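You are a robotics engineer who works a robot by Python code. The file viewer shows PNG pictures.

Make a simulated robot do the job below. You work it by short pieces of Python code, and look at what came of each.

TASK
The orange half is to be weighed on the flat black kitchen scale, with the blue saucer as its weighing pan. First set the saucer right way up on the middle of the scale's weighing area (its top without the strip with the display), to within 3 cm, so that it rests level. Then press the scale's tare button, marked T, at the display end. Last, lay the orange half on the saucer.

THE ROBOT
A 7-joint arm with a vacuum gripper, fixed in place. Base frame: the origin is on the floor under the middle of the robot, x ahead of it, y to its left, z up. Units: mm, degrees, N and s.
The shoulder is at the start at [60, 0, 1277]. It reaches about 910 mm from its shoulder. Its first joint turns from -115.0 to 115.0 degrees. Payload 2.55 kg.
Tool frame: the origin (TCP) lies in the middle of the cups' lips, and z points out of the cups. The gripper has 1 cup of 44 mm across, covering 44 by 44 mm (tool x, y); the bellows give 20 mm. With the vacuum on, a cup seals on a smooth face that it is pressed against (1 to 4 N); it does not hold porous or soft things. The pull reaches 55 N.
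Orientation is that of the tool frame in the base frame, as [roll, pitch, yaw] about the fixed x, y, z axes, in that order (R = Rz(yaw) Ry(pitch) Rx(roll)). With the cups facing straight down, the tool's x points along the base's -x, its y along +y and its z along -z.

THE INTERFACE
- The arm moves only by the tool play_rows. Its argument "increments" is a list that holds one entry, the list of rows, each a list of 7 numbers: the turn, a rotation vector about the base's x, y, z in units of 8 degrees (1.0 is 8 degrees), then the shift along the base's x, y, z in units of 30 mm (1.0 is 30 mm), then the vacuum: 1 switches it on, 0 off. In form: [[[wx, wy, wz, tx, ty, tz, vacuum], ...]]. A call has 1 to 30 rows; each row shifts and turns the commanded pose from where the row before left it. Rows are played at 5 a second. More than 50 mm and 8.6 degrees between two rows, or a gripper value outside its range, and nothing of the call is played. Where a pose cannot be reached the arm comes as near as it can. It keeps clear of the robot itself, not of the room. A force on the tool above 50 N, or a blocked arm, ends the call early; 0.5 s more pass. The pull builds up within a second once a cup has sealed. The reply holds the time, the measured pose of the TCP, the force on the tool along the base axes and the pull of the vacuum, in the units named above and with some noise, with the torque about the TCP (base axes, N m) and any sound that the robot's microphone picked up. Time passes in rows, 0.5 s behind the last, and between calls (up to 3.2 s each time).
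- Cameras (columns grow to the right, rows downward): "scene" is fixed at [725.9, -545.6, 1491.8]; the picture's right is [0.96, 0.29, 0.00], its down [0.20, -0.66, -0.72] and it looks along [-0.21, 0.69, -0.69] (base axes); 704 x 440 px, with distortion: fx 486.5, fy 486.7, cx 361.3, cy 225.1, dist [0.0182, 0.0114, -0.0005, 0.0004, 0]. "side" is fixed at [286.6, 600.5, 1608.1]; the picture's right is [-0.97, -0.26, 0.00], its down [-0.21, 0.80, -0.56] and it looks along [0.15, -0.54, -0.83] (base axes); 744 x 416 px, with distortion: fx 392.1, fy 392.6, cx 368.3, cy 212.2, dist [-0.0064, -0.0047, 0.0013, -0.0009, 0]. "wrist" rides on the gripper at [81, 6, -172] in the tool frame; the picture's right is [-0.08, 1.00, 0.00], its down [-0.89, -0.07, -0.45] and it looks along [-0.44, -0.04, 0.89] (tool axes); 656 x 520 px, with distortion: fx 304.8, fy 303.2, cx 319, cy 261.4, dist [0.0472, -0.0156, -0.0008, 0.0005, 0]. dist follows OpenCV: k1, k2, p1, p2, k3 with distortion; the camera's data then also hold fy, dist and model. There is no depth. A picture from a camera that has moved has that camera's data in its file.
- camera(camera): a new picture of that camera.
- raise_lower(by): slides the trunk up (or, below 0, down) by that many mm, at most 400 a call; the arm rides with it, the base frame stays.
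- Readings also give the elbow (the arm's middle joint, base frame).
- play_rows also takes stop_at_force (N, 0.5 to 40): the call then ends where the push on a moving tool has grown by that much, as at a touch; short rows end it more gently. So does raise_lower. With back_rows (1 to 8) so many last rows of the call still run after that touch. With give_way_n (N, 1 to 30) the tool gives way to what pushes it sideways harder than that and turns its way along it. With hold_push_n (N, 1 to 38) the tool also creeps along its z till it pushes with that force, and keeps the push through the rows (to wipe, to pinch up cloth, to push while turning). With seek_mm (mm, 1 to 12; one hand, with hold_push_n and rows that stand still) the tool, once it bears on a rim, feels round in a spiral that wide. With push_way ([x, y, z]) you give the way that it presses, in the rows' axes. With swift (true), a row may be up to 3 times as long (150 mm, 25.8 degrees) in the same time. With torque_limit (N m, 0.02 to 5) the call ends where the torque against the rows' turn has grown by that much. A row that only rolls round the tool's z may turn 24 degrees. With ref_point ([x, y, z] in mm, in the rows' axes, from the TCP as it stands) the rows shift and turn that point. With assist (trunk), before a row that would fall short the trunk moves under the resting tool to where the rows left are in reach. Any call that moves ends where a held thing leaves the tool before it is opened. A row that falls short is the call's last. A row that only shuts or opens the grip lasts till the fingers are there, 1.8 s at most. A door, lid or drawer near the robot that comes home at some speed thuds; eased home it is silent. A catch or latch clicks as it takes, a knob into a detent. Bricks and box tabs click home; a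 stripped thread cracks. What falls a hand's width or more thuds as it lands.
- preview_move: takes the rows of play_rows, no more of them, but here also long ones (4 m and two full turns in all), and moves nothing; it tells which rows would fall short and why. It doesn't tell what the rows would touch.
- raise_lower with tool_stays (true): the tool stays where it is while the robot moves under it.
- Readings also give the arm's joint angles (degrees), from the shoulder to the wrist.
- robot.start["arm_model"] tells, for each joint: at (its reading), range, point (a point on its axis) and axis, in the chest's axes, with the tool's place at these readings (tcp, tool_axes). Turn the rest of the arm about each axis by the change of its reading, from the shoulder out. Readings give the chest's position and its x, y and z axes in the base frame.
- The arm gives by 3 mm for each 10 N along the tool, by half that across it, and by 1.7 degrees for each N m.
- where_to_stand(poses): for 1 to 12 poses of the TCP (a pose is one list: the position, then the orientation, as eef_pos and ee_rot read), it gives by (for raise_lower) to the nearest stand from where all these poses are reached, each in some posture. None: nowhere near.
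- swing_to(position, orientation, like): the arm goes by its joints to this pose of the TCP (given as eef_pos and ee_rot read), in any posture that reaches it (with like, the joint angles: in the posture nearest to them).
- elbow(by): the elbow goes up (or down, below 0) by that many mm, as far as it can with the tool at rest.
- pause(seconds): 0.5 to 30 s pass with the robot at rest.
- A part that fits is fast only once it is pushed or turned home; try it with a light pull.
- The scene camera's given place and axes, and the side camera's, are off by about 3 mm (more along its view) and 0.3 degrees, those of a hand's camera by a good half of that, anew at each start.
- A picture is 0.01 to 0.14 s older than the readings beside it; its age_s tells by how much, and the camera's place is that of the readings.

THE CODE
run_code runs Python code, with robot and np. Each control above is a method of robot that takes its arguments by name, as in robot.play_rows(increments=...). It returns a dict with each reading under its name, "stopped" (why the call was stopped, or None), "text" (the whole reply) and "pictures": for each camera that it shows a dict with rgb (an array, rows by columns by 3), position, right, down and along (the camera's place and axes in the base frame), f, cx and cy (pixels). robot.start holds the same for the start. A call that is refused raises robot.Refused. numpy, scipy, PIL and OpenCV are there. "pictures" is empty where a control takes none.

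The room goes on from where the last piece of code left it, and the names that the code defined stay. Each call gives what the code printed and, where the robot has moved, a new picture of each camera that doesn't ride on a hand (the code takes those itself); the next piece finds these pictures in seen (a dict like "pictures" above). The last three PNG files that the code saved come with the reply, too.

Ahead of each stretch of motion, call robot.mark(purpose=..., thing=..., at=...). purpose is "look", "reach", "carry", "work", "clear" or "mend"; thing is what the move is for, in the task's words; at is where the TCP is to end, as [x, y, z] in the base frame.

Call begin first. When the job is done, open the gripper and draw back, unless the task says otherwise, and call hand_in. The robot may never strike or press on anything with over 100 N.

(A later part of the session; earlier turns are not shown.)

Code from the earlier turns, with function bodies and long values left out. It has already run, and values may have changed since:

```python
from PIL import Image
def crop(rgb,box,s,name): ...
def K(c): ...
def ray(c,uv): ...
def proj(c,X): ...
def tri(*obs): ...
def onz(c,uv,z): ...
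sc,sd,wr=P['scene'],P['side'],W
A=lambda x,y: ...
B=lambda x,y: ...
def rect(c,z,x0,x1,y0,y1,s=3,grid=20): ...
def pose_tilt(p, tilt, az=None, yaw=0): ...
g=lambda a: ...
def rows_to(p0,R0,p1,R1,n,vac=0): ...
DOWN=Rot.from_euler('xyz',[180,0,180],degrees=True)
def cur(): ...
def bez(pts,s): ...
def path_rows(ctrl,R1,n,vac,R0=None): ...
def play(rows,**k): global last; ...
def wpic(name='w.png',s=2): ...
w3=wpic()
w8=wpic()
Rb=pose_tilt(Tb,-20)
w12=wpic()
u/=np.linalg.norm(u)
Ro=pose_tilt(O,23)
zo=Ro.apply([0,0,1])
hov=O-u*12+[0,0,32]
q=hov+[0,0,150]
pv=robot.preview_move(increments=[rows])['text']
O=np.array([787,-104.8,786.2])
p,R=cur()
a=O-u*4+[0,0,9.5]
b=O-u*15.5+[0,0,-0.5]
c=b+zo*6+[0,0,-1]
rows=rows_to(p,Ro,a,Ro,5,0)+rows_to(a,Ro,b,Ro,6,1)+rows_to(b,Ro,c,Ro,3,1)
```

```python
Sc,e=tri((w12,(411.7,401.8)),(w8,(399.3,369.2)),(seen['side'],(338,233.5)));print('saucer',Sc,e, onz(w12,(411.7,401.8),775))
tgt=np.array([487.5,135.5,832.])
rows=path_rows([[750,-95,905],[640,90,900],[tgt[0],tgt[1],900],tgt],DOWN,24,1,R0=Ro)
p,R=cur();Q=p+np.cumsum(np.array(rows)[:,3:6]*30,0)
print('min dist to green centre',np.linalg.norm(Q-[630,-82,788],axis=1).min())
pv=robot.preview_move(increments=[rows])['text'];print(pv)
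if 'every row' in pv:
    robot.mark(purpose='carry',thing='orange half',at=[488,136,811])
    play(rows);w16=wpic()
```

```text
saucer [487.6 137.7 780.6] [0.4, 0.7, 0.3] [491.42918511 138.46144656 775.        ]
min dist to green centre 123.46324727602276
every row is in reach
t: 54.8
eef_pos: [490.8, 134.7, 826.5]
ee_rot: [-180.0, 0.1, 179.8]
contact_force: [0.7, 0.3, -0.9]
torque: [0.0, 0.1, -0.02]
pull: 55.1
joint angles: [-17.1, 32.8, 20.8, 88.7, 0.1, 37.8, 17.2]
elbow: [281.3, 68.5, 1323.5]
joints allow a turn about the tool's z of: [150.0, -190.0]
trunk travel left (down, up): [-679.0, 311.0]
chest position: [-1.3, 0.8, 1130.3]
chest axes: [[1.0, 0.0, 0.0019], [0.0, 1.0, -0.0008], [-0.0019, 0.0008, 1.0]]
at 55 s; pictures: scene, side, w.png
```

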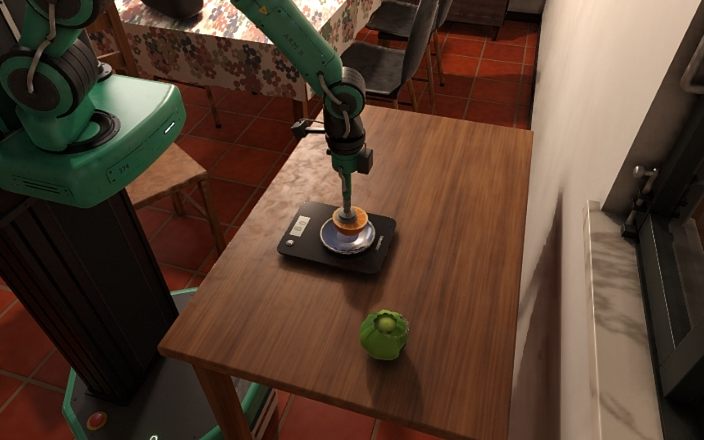

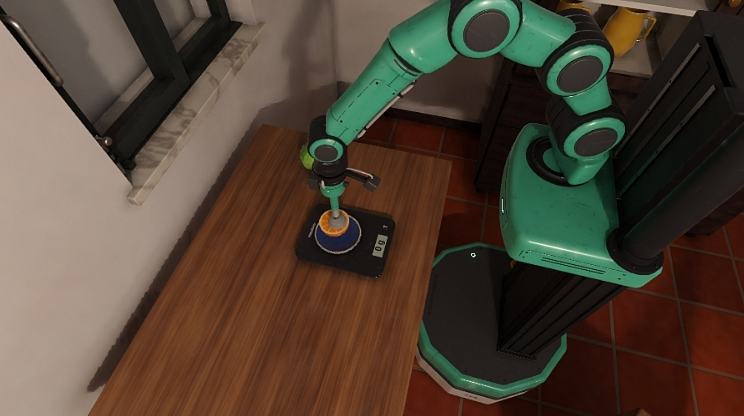

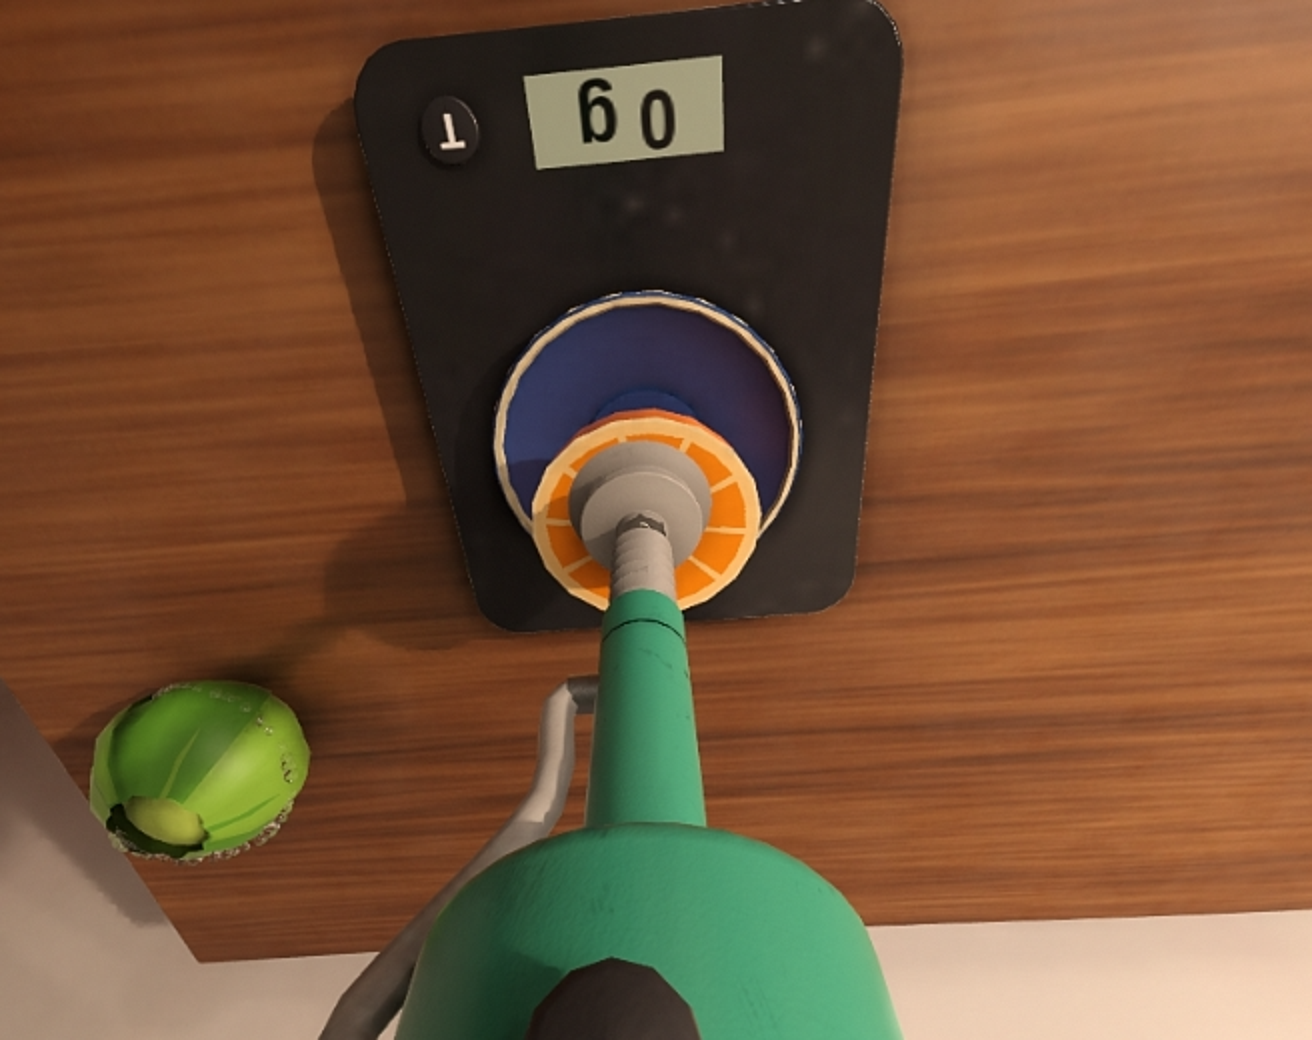

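```python
s2,d2=seen['scene'],seen['side']
Image.fromarray(np.vstack([np.hstack([rect(c,z,420,570,60,210,3,10) for c in (s2,d2,w16)]) for z in (826,784)])).save('a.png')
crop(s2['rgb'],(305,185,395,265),10,'b.png')
```

```text
at 55 s; pictures: a.png, b.png
```

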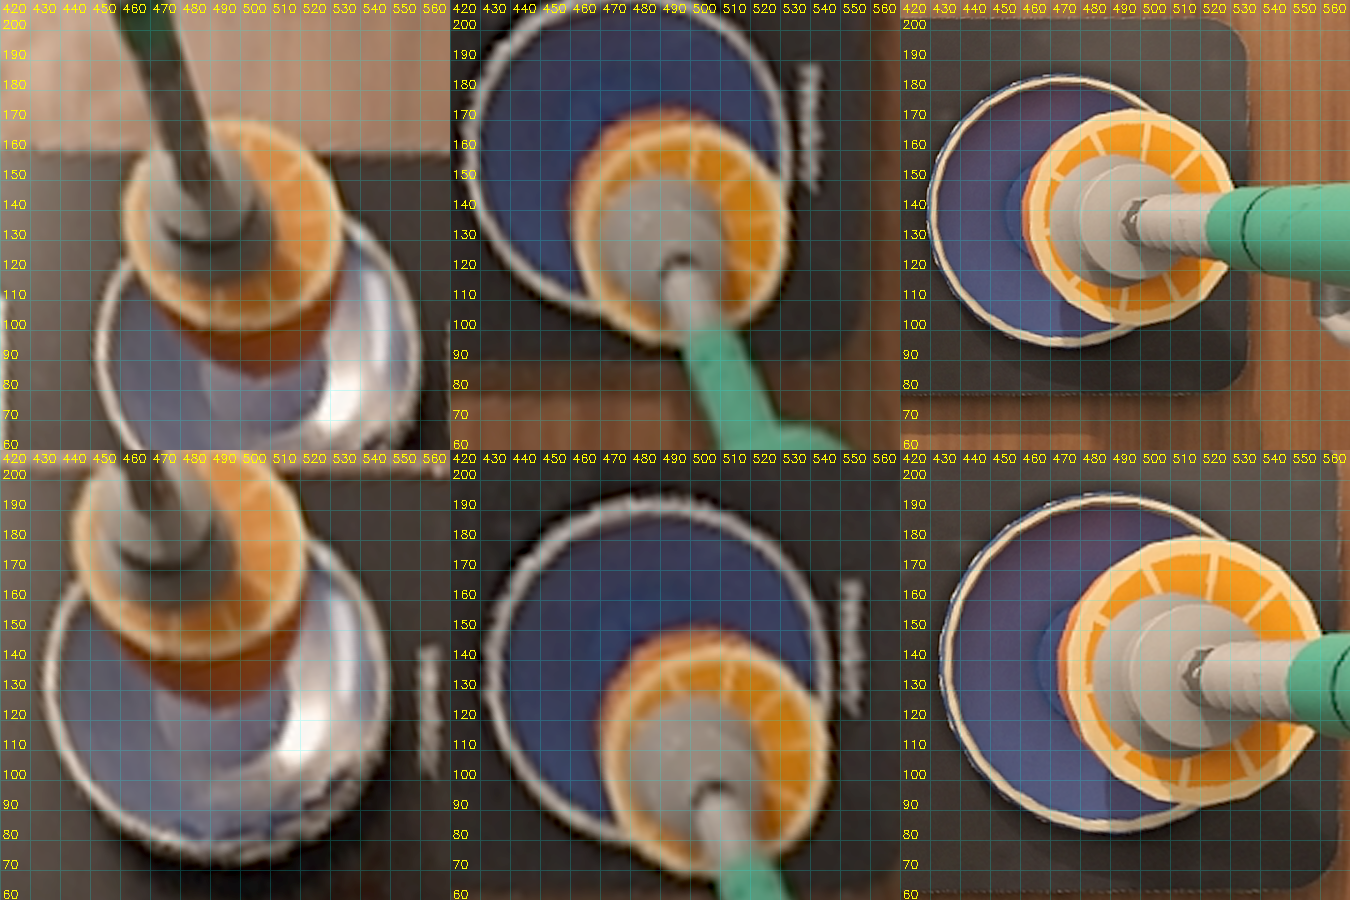

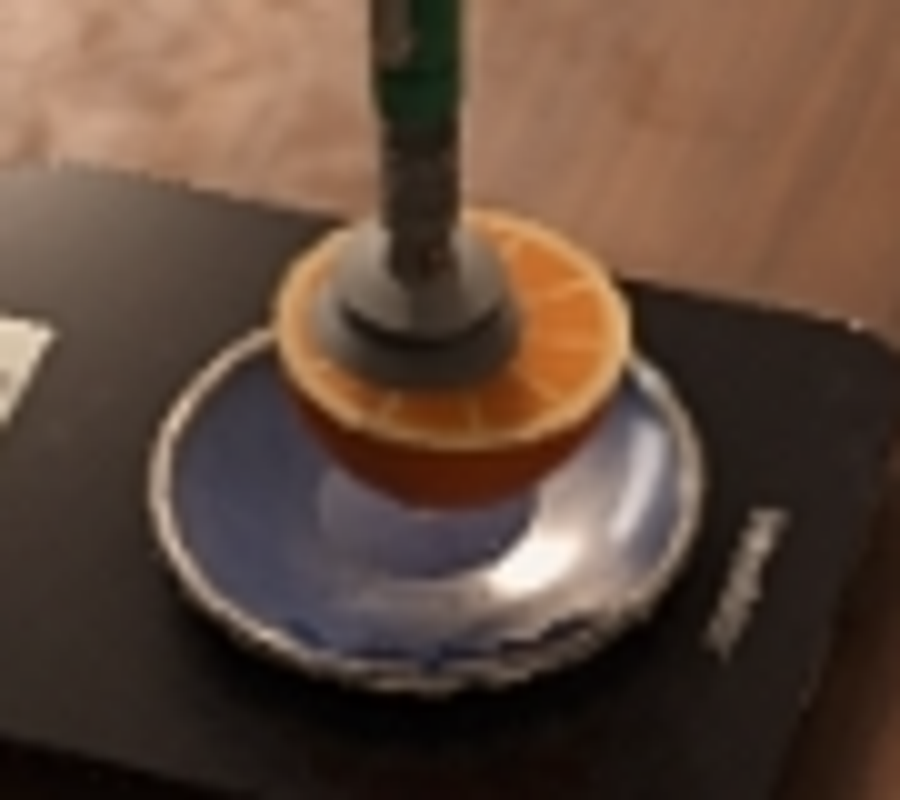

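```python
robot.mark(purpose='carry',thing='orange half',at=[483,136,811])
rows=[[0,0,0,-2.4/30,0.4/30,-2/30,1]]*3+[[0,0,0,0,0,-1.8/30,1]]*10
play(rows,stop_at_force=2.5)
w17=wpic()
```

```text
t: 57.9
eef_pos: [487.6, 135.9, 807.1]
ee_rot: [-180.0, 0.1, 179.8]
contact_force: [-0.3, 0.2, 0.2]
torque: [-0.07, 0.05, 0.03]
pull: 54.9
joint angles: [-17.5, 34.0, 22.1, 89.0, 0.1, 34.9, 17.6]
elbow: [287.6, 71.4, 1316.9]
joints allow a turn about the tool's z of: [150.0, -190.0]
trunk travel left (down, up): [-683.0, 307.0]
chest position: [-1.4, 0.8, 1130.3]
chest axes: [[1.0, 0.0, 0.002], [0.0, 1.0, -0.0008], [-0.002, 0.0008, 1.0]]
stopped in row 13: the force on the tool changed by as much as was asked; the commanded pose now lies on the row's line, as far along as the tool got
at 58 s; pictures: scene, side, w.png
```

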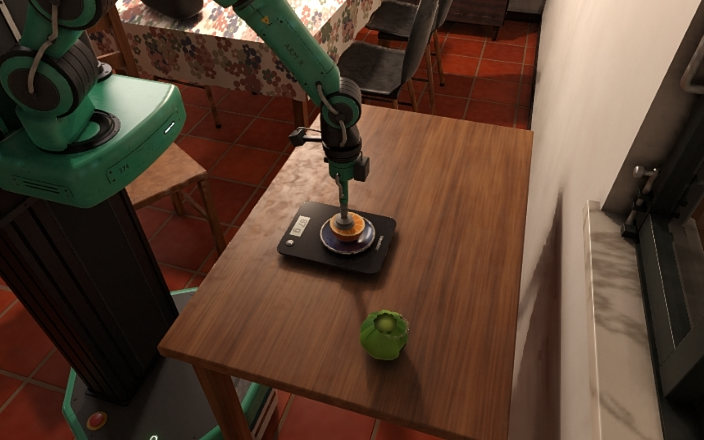

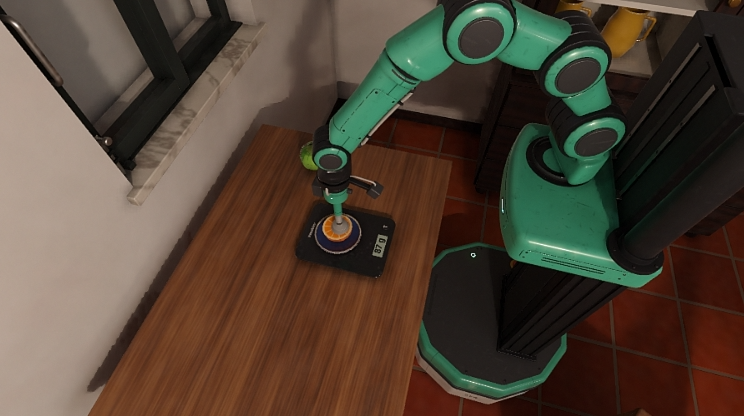

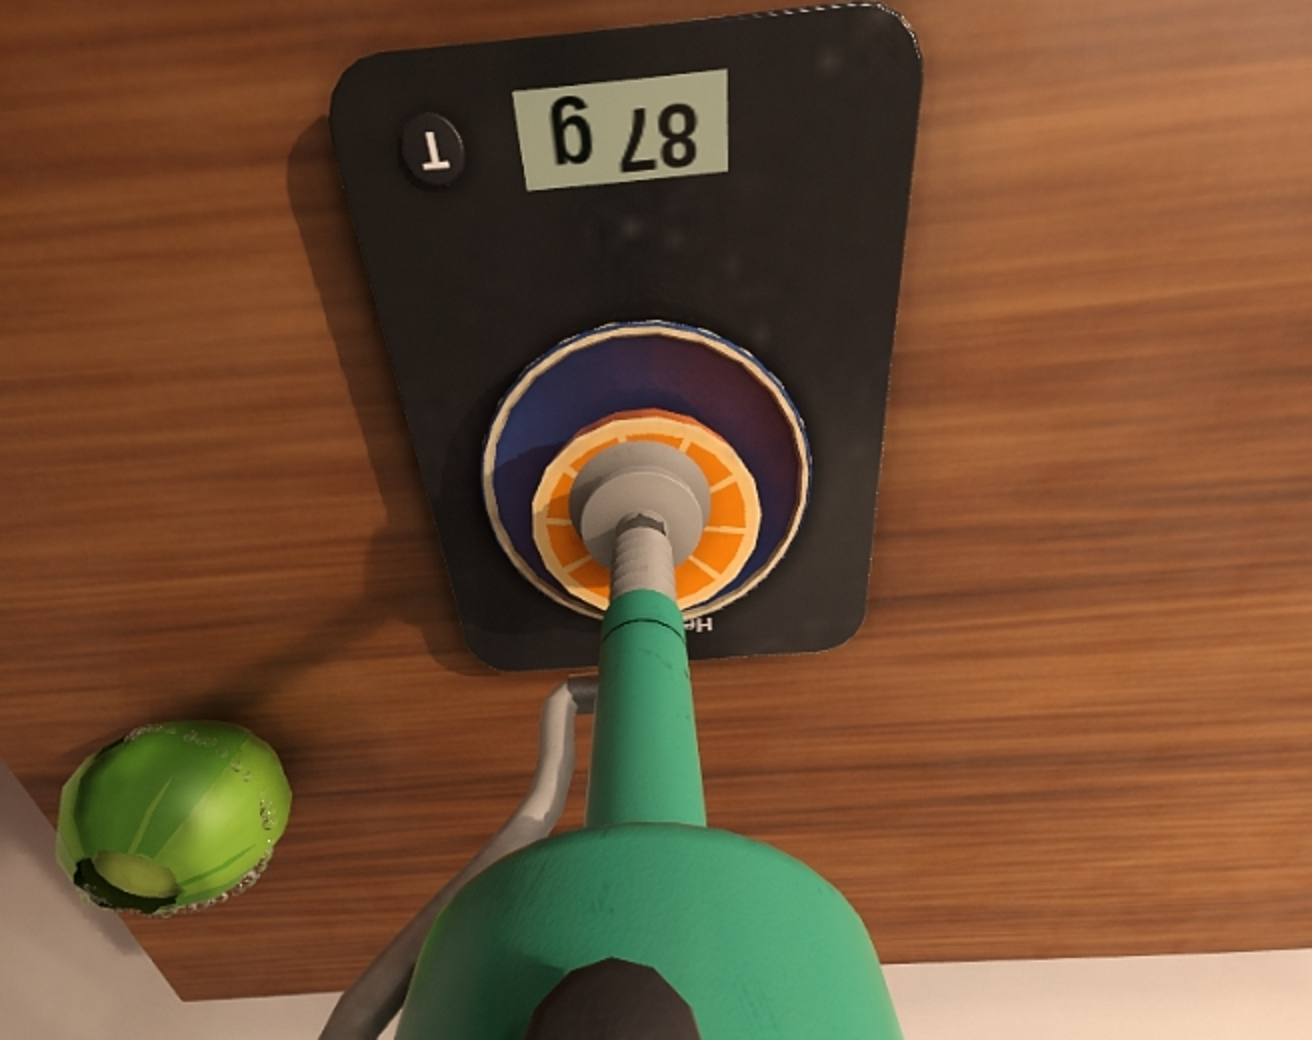

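```python
end=[445,120,925]
robot.mark(purpose='clear',thing='orange half',at=end)
p,R=cur()
rows=[[0,0,0,0,0,0,0]]*3+path_rows([p+[0,0,50],p+[0,0,90],end],DOWN,11,0,R0=DOWN)
print(robot.preview_move(increments=[rows])['text'])
play(rows)
w18=wpic('a.png',1)
last=robot.pause(seconds=2)
w19=wpic()
s3=robot.camera(camera='scene')['pictures']['scene'];d3=robot.camera(camera='side')['pictures']['side']
Image.fromarray(np.hstack([rect(c,783,340,600,30,240,2,20) for c in (s3,d3,w19)])).save('b.png')
```

```text
every row is in reach
t: 62.2
eef_pos: [441.7, 120.5, 924.5]
ee_rot: [-180.0, 0.1, 179.8]
contact_force: [-0.9, -0.6, 0.1]
torque: [-0.01, -0.01, -0.02]
pull: 0.0
joint angles: [-17.3, 13.1, 19.2, 102.7, 0.0, 44.9, 17.4]
elbow: [203.1, 43.7, 1394.9]
joints allow a turn about the tool's z of: [150.0, -190.0]
trunk travel left (down, up): [-683.0, 307.0]
chest position: [1.0, 2.0, 1130.8]
chest axes: [[1.0, 0.0, -0.0007], [0.0, 1.0, -0.0015], [0.0007, 0.0015, 1.0]]
at 64 s; pictures: scene, side, a.png, w.png, b.png
```

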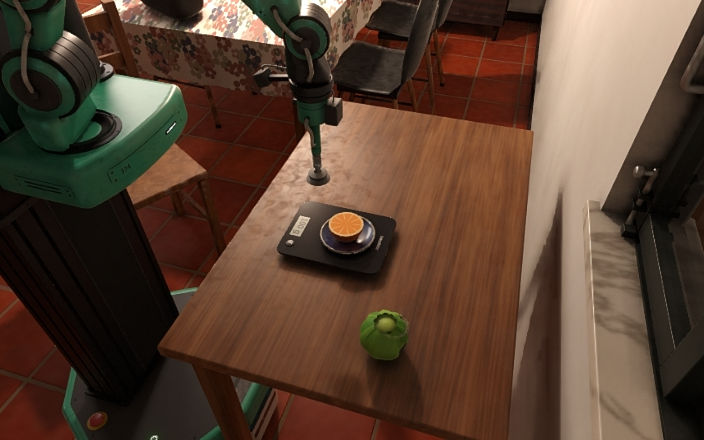

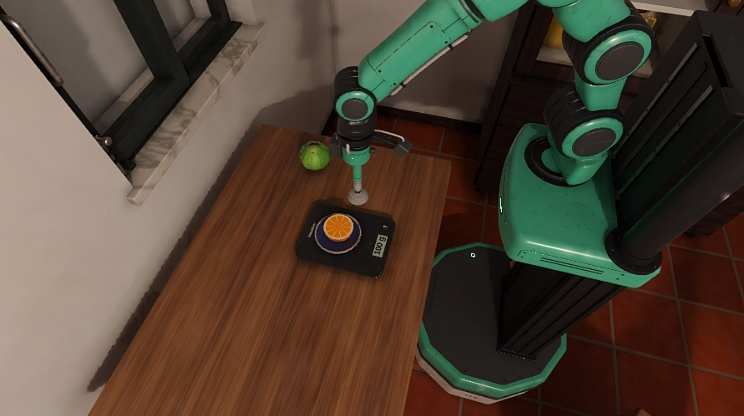

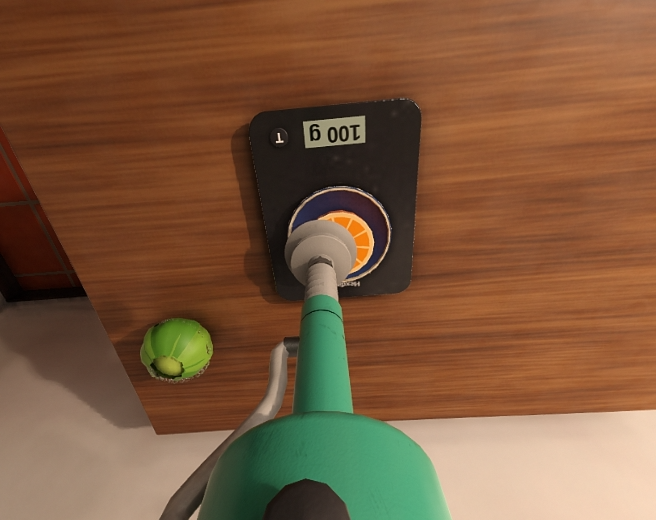

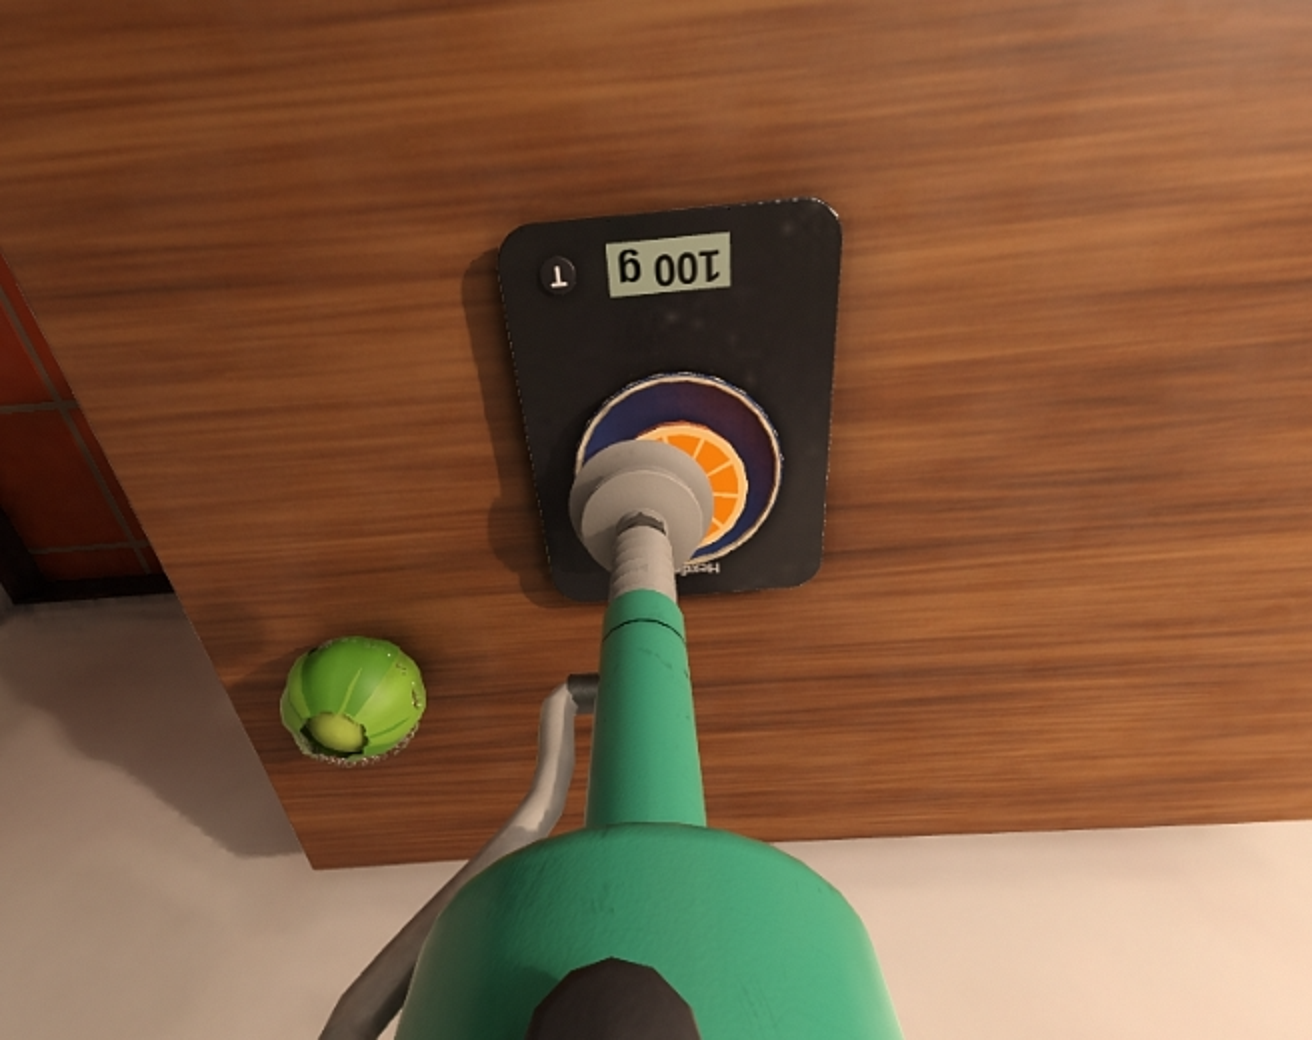

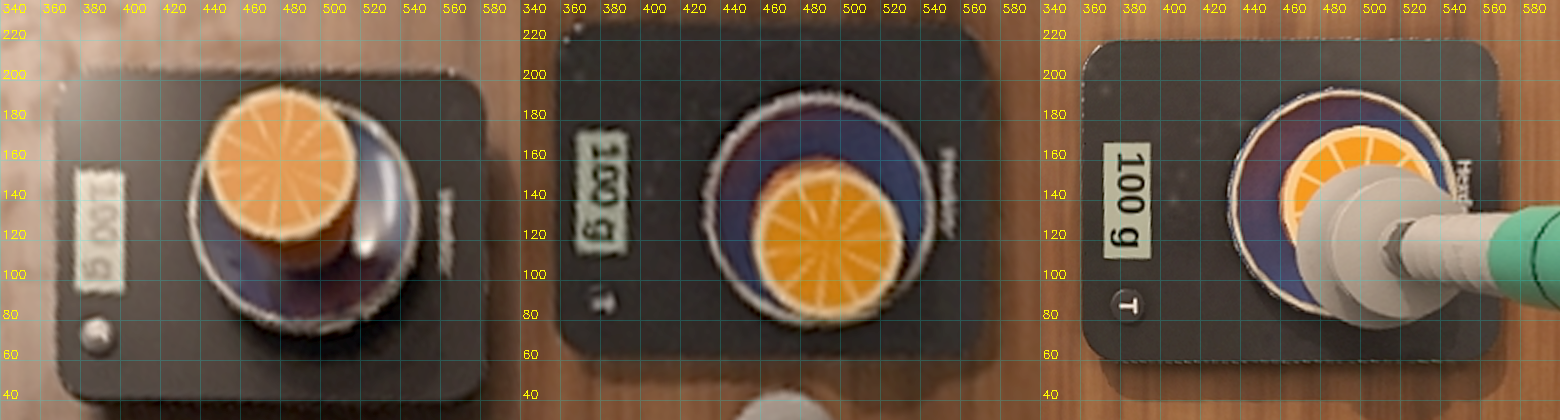

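Request:
hand_in()

```text
Handed in.
```

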